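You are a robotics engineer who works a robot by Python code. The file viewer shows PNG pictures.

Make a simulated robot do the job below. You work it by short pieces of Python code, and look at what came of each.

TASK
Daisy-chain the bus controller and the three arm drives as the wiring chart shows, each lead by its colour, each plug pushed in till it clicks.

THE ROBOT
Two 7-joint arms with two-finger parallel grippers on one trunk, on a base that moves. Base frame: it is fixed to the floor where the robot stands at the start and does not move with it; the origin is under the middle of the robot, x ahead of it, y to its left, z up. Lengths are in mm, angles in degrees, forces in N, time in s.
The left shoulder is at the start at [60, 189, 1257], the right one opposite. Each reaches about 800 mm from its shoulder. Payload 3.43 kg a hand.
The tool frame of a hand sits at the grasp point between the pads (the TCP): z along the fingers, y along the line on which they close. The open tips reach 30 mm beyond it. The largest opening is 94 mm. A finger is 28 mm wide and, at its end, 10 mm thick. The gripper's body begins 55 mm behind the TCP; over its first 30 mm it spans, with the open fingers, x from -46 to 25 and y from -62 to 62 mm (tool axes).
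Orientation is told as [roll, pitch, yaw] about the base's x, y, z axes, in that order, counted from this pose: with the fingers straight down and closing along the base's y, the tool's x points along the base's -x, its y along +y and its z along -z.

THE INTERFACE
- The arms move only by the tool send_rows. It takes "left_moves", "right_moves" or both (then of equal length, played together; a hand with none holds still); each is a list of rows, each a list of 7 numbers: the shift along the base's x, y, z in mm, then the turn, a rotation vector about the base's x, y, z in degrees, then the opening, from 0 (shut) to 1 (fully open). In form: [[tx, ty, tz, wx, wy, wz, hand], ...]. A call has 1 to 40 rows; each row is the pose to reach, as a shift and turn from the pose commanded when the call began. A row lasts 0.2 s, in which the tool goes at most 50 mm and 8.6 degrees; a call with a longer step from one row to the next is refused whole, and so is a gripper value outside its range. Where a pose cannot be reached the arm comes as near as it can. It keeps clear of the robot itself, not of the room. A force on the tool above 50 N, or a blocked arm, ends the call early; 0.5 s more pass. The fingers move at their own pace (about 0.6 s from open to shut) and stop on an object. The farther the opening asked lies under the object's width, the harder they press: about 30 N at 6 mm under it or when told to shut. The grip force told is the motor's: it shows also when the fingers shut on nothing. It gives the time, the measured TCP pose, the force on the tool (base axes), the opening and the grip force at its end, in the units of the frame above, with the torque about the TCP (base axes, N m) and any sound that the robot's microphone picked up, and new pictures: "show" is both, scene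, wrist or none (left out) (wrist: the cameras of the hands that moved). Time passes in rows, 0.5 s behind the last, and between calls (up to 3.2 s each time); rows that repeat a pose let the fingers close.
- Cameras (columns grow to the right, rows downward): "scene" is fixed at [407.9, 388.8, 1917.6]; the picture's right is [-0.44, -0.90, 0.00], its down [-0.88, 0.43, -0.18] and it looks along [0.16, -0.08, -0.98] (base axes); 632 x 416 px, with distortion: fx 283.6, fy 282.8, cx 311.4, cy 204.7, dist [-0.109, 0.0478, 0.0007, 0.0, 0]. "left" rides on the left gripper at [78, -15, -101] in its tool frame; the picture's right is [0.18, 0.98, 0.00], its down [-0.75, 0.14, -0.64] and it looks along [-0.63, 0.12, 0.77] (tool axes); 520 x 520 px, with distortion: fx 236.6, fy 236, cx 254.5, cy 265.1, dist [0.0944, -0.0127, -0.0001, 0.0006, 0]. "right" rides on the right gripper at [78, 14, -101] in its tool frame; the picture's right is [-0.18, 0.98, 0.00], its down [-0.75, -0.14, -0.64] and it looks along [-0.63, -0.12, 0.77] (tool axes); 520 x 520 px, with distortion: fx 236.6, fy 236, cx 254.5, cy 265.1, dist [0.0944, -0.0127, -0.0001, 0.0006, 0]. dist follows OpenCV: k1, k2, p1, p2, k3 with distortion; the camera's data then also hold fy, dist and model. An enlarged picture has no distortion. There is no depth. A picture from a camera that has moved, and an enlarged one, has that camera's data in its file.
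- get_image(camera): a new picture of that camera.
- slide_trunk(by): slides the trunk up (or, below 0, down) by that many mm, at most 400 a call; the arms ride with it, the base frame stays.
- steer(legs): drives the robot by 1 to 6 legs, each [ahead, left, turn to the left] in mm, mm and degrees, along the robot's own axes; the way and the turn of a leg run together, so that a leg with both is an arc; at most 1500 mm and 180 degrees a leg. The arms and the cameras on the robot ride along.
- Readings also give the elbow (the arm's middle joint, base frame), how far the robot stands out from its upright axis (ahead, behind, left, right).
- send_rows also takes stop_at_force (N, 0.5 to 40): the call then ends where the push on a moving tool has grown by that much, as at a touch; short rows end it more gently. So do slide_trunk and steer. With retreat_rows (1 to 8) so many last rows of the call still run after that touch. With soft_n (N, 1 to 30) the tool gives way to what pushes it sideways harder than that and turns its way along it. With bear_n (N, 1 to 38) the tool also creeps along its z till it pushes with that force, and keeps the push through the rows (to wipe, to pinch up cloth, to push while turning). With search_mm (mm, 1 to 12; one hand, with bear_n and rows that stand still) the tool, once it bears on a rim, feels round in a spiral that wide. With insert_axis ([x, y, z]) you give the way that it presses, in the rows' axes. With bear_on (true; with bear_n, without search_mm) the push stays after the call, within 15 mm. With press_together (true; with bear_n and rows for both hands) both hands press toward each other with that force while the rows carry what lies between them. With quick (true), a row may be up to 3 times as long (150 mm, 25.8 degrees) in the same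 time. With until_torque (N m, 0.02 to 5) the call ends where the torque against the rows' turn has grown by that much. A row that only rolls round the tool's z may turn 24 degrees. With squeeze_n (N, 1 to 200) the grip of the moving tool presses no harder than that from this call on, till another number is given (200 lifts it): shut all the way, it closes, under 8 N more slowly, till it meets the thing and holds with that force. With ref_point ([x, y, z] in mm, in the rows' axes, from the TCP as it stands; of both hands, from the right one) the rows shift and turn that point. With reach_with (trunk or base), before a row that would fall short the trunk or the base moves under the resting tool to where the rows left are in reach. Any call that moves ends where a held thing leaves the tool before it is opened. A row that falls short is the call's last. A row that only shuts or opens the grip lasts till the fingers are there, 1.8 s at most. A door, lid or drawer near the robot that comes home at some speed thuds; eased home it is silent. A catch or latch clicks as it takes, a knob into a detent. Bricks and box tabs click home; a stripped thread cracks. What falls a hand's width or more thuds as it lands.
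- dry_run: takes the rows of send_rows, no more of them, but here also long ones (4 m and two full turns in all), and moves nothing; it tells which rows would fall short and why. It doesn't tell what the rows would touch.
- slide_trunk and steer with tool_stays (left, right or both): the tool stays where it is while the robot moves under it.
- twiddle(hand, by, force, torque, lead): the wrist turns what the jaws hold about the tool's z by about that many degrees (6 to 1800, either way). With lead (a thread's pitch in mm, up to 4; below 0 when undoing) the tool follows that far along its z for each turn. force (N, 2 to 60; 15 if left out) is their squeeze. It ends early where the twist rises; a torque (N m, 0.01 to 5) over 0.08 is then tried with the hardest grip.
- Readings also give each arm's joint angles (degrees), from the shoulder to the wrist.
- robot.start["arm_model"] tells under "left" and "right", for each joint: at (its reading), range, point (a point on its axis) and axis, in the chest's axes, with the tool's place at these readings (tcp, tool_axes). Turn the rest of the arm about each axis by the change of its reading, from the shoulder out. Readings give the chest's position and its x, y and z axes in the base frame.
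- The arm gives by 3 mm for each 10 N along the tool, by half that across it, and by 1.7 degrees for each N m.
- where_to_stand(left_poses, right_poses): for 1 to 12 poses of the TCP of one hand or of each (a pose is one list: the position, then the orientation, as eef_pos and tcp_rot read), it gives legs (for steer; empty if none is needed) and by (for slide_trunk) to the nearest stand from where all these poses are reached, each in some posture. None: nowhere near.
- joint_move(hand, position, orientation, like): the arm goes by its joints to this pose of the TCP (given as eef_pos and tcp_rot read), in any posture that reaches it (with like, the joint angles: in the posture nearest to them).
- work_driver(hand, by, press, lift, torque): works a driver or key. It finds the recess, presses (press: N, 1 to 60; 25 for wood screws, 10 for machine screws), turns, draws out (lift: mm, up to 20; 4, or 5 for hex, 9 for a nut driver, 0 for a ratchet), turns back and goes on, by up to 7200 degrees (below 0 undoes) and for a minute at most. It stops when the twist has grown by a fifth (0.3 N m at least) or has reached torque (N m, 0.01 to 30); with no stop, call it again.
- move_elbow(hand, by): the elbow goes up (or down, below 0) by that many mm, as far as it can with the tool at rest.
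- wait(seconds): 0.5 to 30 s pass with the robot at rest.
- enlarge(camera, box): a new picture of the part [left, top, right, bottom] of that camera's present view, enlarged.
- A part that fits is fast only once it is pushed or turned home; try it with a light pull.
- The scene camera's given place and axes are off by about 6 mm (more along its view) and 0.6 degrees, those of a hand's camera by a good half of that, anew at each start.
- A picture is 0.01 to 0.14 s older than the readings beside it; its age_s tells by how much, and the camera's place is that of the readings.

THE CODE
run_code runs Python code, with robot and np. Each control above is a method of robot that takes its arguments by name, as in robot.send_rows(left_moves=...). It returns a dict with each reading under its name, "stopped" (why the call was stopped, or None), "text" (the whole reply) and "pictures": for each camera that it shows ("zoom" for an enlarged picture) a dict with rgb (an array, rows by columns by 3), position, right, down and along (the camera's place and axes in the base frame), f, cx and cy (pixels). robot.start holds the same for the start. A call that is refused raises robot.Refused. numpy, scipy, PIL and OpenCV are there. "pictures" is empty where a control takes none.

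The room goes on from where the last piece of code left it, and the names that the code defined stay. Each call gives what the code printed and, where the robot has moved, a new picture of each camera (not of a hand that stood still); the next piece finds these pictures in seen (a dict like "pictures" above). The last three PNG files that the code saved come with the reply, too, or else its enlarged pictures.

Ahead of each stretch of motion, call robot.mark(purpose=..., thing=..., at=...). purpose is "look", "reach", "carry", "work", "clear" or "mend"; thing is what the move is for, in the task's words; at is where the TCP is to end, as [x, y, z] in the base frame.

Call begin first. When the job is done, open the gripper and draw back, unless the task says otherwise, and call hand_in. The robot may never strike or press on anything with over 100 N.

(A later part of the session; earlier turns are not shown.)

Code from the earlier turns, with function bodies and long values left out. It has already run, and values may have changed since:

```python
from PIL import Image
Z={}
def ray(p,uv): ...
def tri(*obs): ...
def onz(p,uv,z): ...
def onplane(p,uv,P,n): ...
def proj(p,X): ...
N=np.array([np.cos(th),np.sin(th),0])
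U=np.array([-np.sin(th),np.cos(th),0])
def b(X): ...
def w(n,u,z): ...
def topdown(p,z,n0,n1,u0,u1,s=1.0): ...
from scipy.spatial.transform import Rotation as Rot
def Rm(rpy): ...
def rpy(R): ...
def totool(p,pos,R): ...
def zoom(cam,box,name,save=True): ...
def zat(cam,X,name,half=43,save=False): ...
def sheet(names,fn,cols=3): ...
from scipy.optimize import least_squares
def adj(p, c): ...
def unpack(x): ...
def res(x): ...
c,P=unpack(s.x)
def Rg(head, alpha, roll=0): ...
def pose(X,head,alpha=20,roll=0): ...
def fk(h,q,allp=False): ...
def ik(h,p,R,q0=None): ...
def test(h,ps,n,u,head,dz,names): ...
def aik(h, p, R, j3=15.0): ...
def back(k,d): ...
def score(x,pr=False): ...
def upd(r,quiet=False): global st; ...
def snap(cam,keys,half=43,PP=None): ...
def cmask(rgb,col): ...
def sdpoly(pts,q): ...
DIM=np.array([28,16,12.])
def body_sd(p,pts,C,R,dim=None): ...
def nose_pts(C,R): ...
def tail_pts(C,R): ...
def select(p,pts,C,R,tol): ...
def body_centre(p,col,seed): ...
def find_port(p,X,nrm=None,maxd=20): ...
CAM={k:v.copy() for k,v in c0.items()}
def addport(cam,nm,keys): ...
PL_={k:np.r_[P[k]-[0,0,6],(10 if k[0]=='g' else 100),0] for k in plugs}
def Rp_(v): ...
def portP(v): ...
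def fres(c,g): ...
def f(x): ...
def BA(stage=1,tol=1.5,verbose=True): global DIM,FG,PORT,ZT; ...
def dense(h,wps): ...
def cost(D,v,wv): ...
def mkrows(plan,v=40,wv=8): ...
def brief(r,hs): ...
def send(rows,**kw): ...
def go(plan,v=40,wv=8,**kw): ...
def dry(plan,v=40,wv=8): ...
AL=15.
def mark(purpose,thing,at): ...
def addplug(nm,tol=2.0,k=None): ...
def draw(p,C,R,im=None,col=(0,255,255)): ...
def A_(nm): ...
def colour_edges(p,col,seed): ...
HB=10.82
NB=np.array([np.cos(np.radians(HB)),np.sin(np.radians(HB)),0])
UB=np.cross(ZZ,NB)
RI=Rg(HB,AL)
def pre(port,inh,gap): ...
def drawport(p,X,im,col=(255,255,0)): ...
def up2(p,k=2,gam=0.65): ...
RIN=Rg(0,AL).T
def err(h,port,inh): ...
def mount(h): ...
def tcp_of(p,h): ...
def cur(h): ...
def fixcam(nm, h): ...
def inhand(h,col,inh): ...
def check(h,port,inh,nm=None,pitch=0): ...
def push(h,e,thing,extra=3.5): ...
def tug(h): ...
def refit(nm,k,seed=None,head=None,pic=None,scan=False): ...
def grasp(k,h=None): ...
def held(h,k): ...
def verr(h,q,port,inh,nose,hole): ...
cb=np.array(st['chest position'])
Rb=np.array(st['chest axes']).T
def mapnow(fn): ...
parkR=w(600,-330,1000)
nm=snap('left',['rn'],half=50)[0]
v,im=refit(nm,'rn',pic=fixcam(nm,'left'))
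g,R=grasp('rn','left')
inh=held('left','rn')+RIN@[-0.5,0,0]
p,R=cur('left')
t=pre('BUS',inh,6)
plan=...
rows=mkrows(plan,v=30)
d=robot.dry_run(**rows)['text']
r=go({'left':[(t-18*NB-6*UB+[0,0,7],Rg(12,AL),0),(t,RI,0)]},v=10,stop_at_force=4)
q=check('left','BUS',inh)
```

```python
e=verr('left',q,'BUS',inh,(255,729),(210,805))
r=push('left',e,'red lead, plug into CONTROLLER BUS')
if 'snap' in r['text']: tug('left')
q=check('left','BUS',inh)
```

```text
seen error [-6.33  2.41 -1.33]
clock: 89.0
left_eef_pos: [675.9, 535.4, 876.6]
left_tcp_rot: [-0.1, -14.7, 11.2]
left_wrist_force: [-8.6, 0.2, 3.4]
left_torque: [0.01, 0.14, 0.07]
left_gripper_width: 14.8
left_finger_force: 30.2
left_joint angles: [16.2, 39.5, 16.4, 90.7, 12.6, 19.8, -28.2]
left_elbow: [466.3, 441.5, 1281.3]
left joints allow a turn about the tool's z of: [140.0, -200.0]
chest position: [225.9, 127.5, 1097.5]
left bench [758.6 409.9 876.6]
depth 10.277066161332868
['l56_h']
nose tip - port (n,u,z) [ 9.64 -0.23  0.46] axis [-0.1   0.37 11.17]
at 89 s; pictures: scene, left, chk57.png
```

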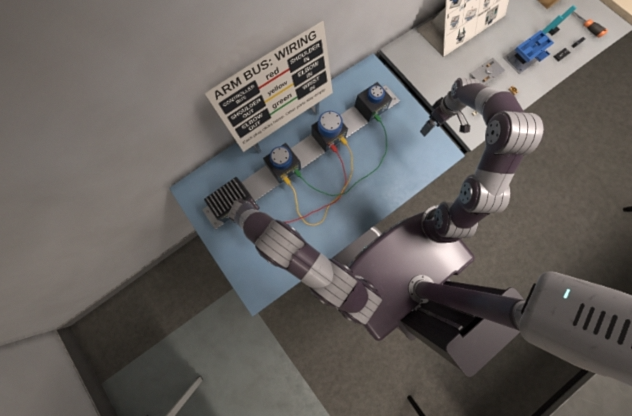

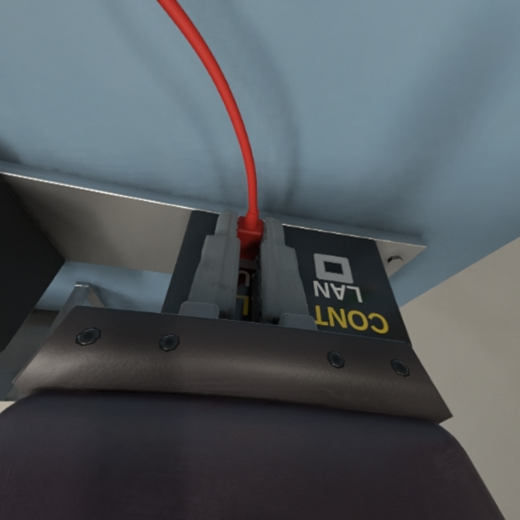

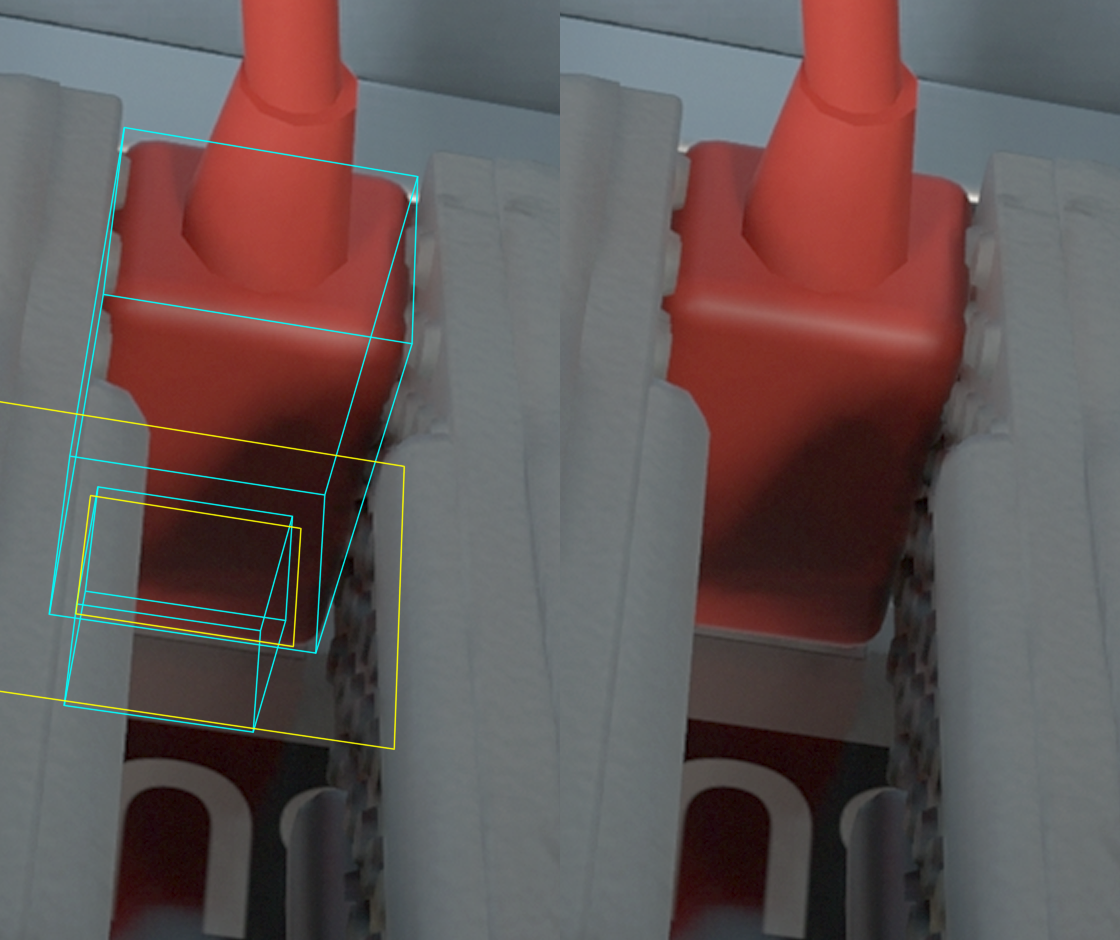

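```python
r=send({'left_moves':[[*(x*NB+[0,0,0.3]),0,0,0,0] for x in [1.5,3,4]]},stop_at_force=18)
if 'snap' in r['text']: tug('left')
q=check('left','BUS',inh)
```

```text
clock: 90.0
left_eef_pos: [678.7, 536.2, 877.3]
left_tcp_rot: [-0.2, -14.4, 11.1]
left_wrist_force: [-12.1, 0.2, 3.6]
left_torque: [0.02, 0.16, 0.05]
left_gripper_width: 14.8
left_finger_force: 29.9
left_joint angles: [16.1, 40.1, 16.1, 89.9, 12.1, 20.6, -27.5]
left_elbow: [468.3, 443.3, 1278.7]
left joints allow a turn about the tool's z of: [140.0, -200.0]
chest position: [224.3, 126.6, 1098.4]
heard: snap
left bench [761.5 410.2 877.3]
clock: 90.7
left_eef_pos: [678.3, 536.2, 876.9]
left_tcp_rot: [-0.2, -15.2, 11.0]
left_wrist_force: [3.2, -0.4, 0.5]
left_torque: [-0.02, -0.1, -0.03]
left_gripper_width: 14.8
left_finger_force: 29.8
left_joint angles: [16.4, 39.1, 16.9, 90.9, 14.0, 19.1, -29.8]
left_elbow: [468.1, 446.1, 1281.8]
left joints allow a turn about the tool's z of: [140.0, -200.0]
chest position: [227.9, 125.4, 1097.7]
left bench [761.11 410.27 876.9 ]
moved -0.30964539012560965
['l58_h']
nose tip - port (n,u,z) [11.58 -0.62  0.57] axis [-0.15 -0.16 10.97]
at 91 s; pictures: scene, chk59.png
```

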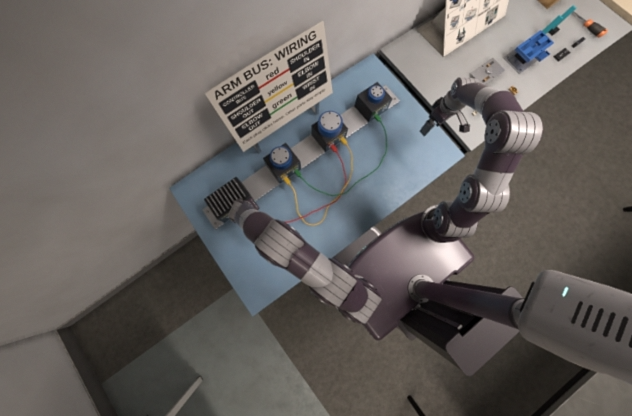

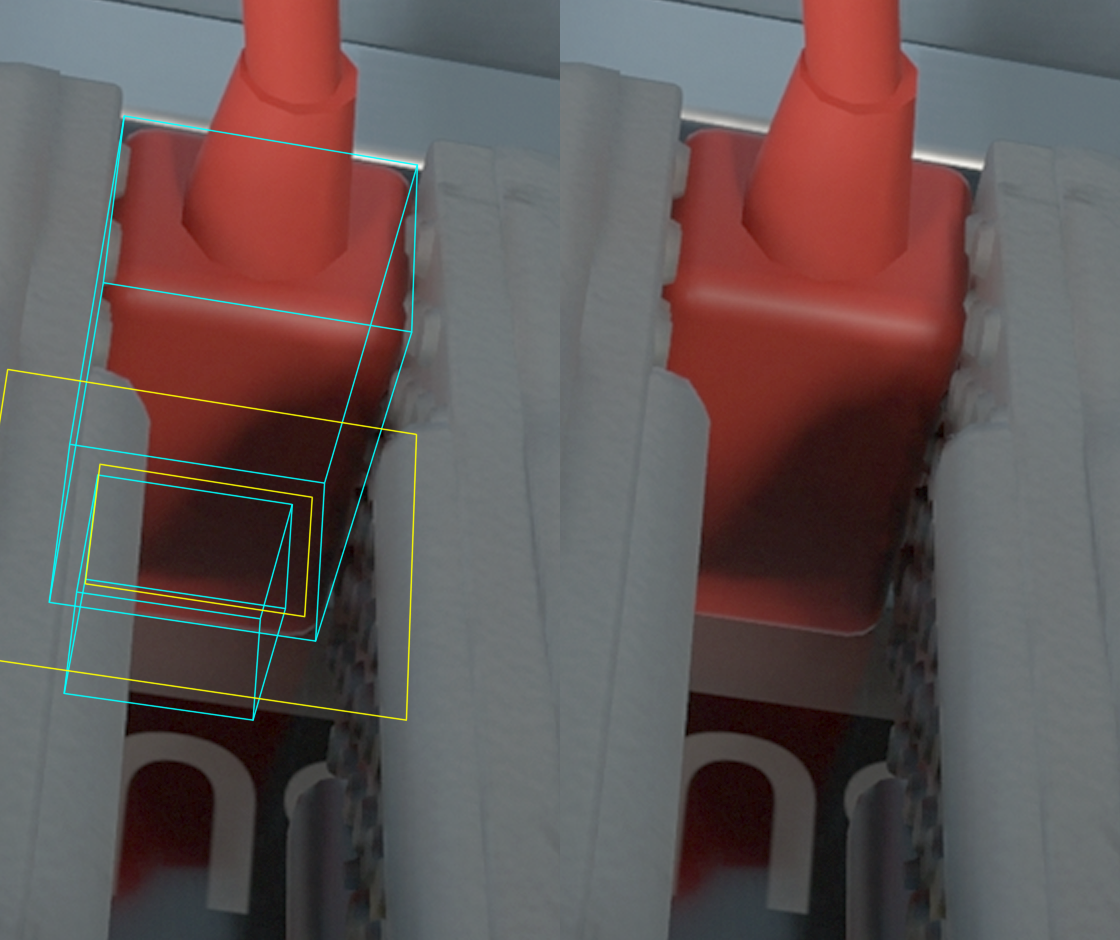

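```python
parkL=w(570,520,1010);mark('clear','red plug in CONTROLLER BUS',parkL)
send({'left_moves':[[*(1.2*NB),0,0,0,0.32]]})
p,R=cur('left');go({'left':[(p+[0,0,45]-18*NB,R,0.36),(parkL,Rg(11,0),1.0)]})
want={'BUS':'r','EIN':'y','EOUT':'g','SIN':'r','SOUT':'y','WIN':'g'};ims=[]
Rq=Rot.from_euler('z',HB,degrees=True).as_matrix()
for nm,(k,col) in zip(snap('scene',list(want),half=35),want.items()):
    pic=adj(Z[nm],CAM['s']);C0=P[k]-NB*DIM[0]/2;pts=colour_edges(pic,col,None)[0];x=np.zeros(2)
    for tl in [3,1.5]:
        sel=select(pic,pts,C0+x[0]*NB+x[1]*UB,Rq,tl);x=least_squares(lambda x:body_sd(pic,sel,C0+x[0]*NB+x[1]*UB,Rq),x,loss='soft_l1').x
    print(k,col,'gap to the face %.1f, sideways %.1f'%(-x[0],x[1]));ims.append(Z[nm]['rgb'])
sheet(ims,'final1.png');Image.fromarray(mapnow('')).save('final2.png')
```

```text
clock: 91.4
left_eef_pos: [677.1, 536.7, 874.5]
left_tcp_rot: [-0.2, -15.1, 11.0]
left_wrist_force: [-0.7, 0.5, 0.3]
left_torque: [0.04, 0.03, 0.02]
left_gripper_width: 29.9
left_finger_force: 0.1
left_joint angles: [16.4, 39.3, 17.0, 90.7, 14.2, 19.0, -30.0]
left_elbow: [465.1, 444.6, 1281.7]
left joints allow a turn about the tool's z of: [140.0, -200.0]
chest position: [227.6, 125.5, 1097.7]
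left bench [760.01 410.97 874.5 ]
clock: 93.8
left_eef_pos: [471.8, 609.4, 1013.5]
left_tcp_rot: [0.4, -0.1, 10.9]
left_wrist_force: [0.0, 0.3, -0.4]
left_torque: [-0.03, -0.03, 0.01]
left_gripper_width: 94.0
left_finger_force: 0.1
left_joint angles: [39.8, 14.7, 12.0, 106.6, -0.3, 46.5, -40.4]
left_elbow: [332.8, 438.3, 1377.3]
left joints allow a turn about the tool's z of: [130.0, -210.0]
chest position: [226.1, 128.1, 1099.2]
left bench [ 570.45  518.21 1013.5 ]
['s60_BUS', 's60_EIN', 's60_EOUT', 's60_SIN', 's60_SOUT', 's60_WIN']
BUS r gap to the face 0.3, sideways -0.3
EIN y gap to the face -0.0, sideways -0.0
EOUT g gap to the face -0.1, sideways -0.6
SIN r gap to the face 0.7, sideways -0.5
SOUT y gap to the face -0.1, sideways -0.5
WIN g gap to the face -0.5, sideways -1.2
at 94 s; pictures: scene, left, final1.png, final2.png
```

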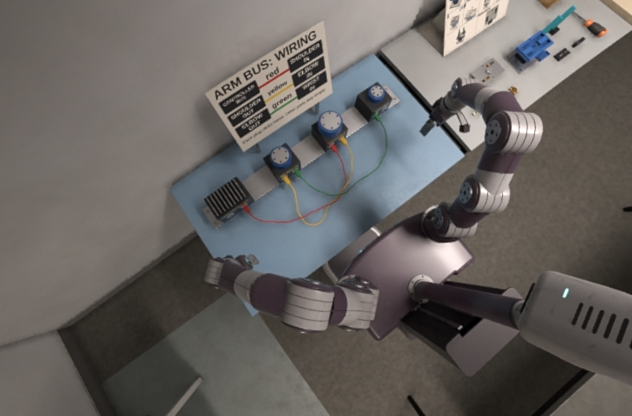

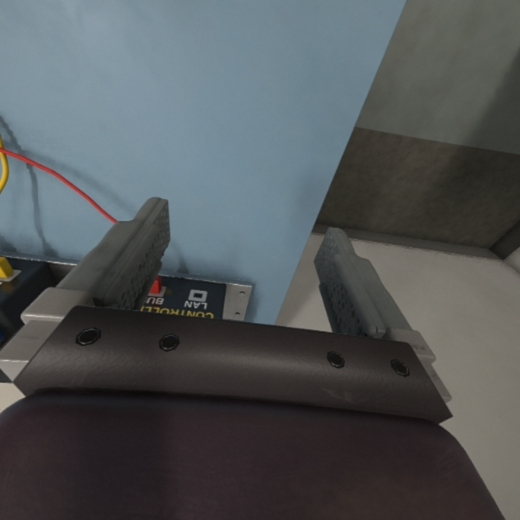

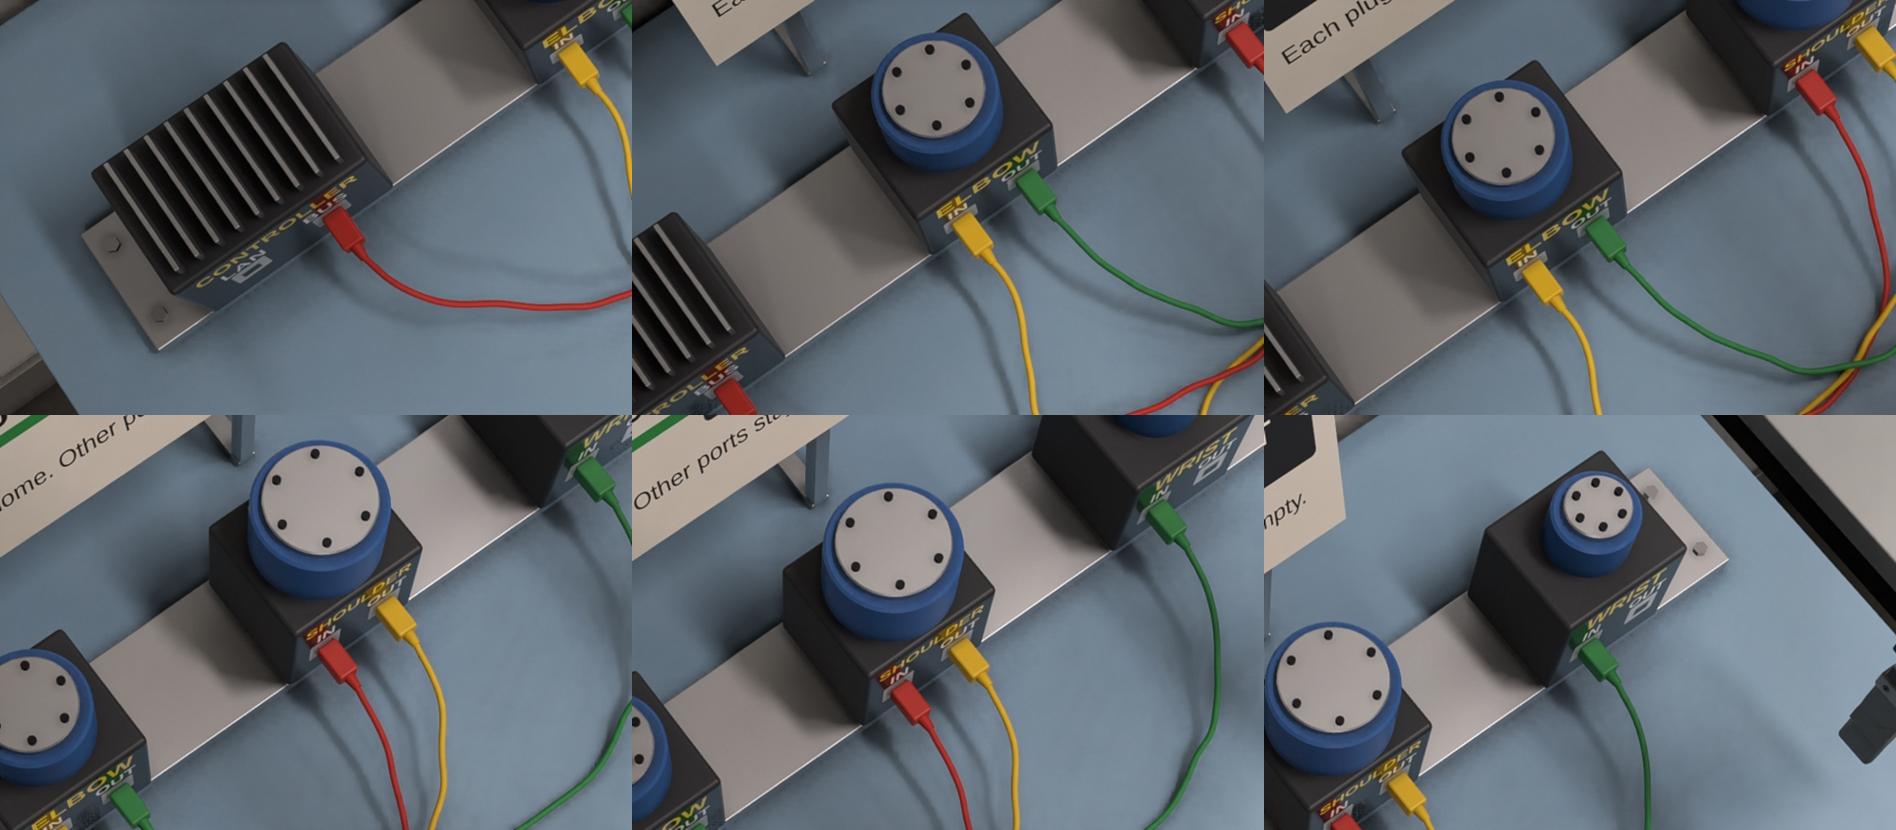

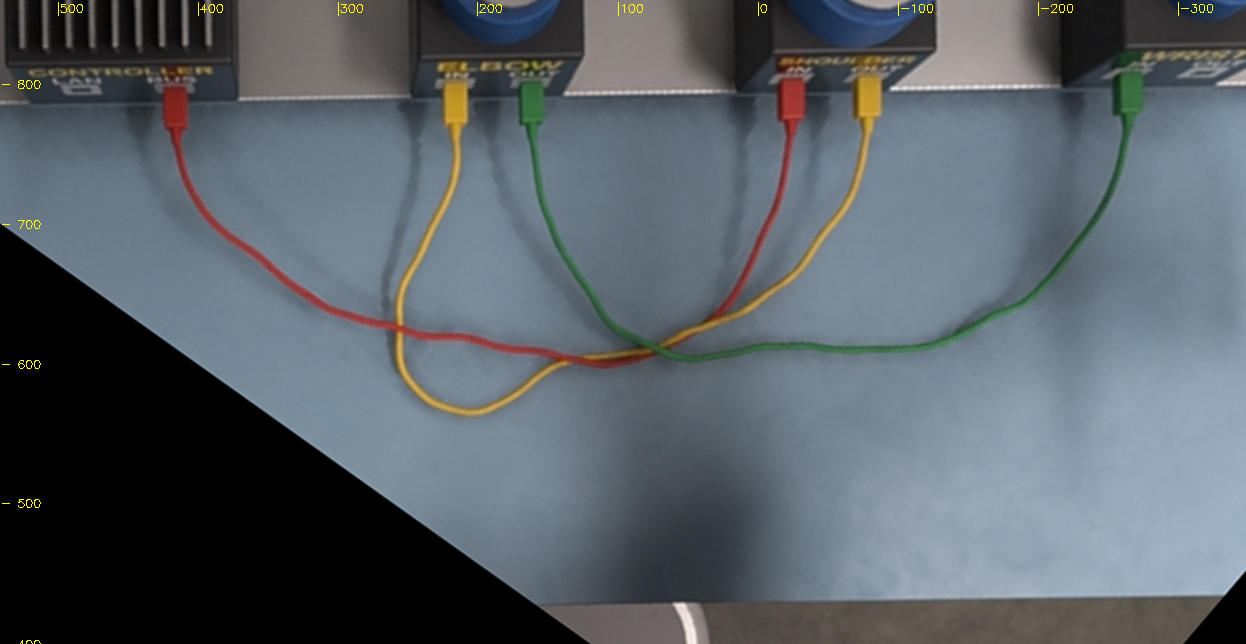

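Request:
hand_in()

```text
Handed in.
```

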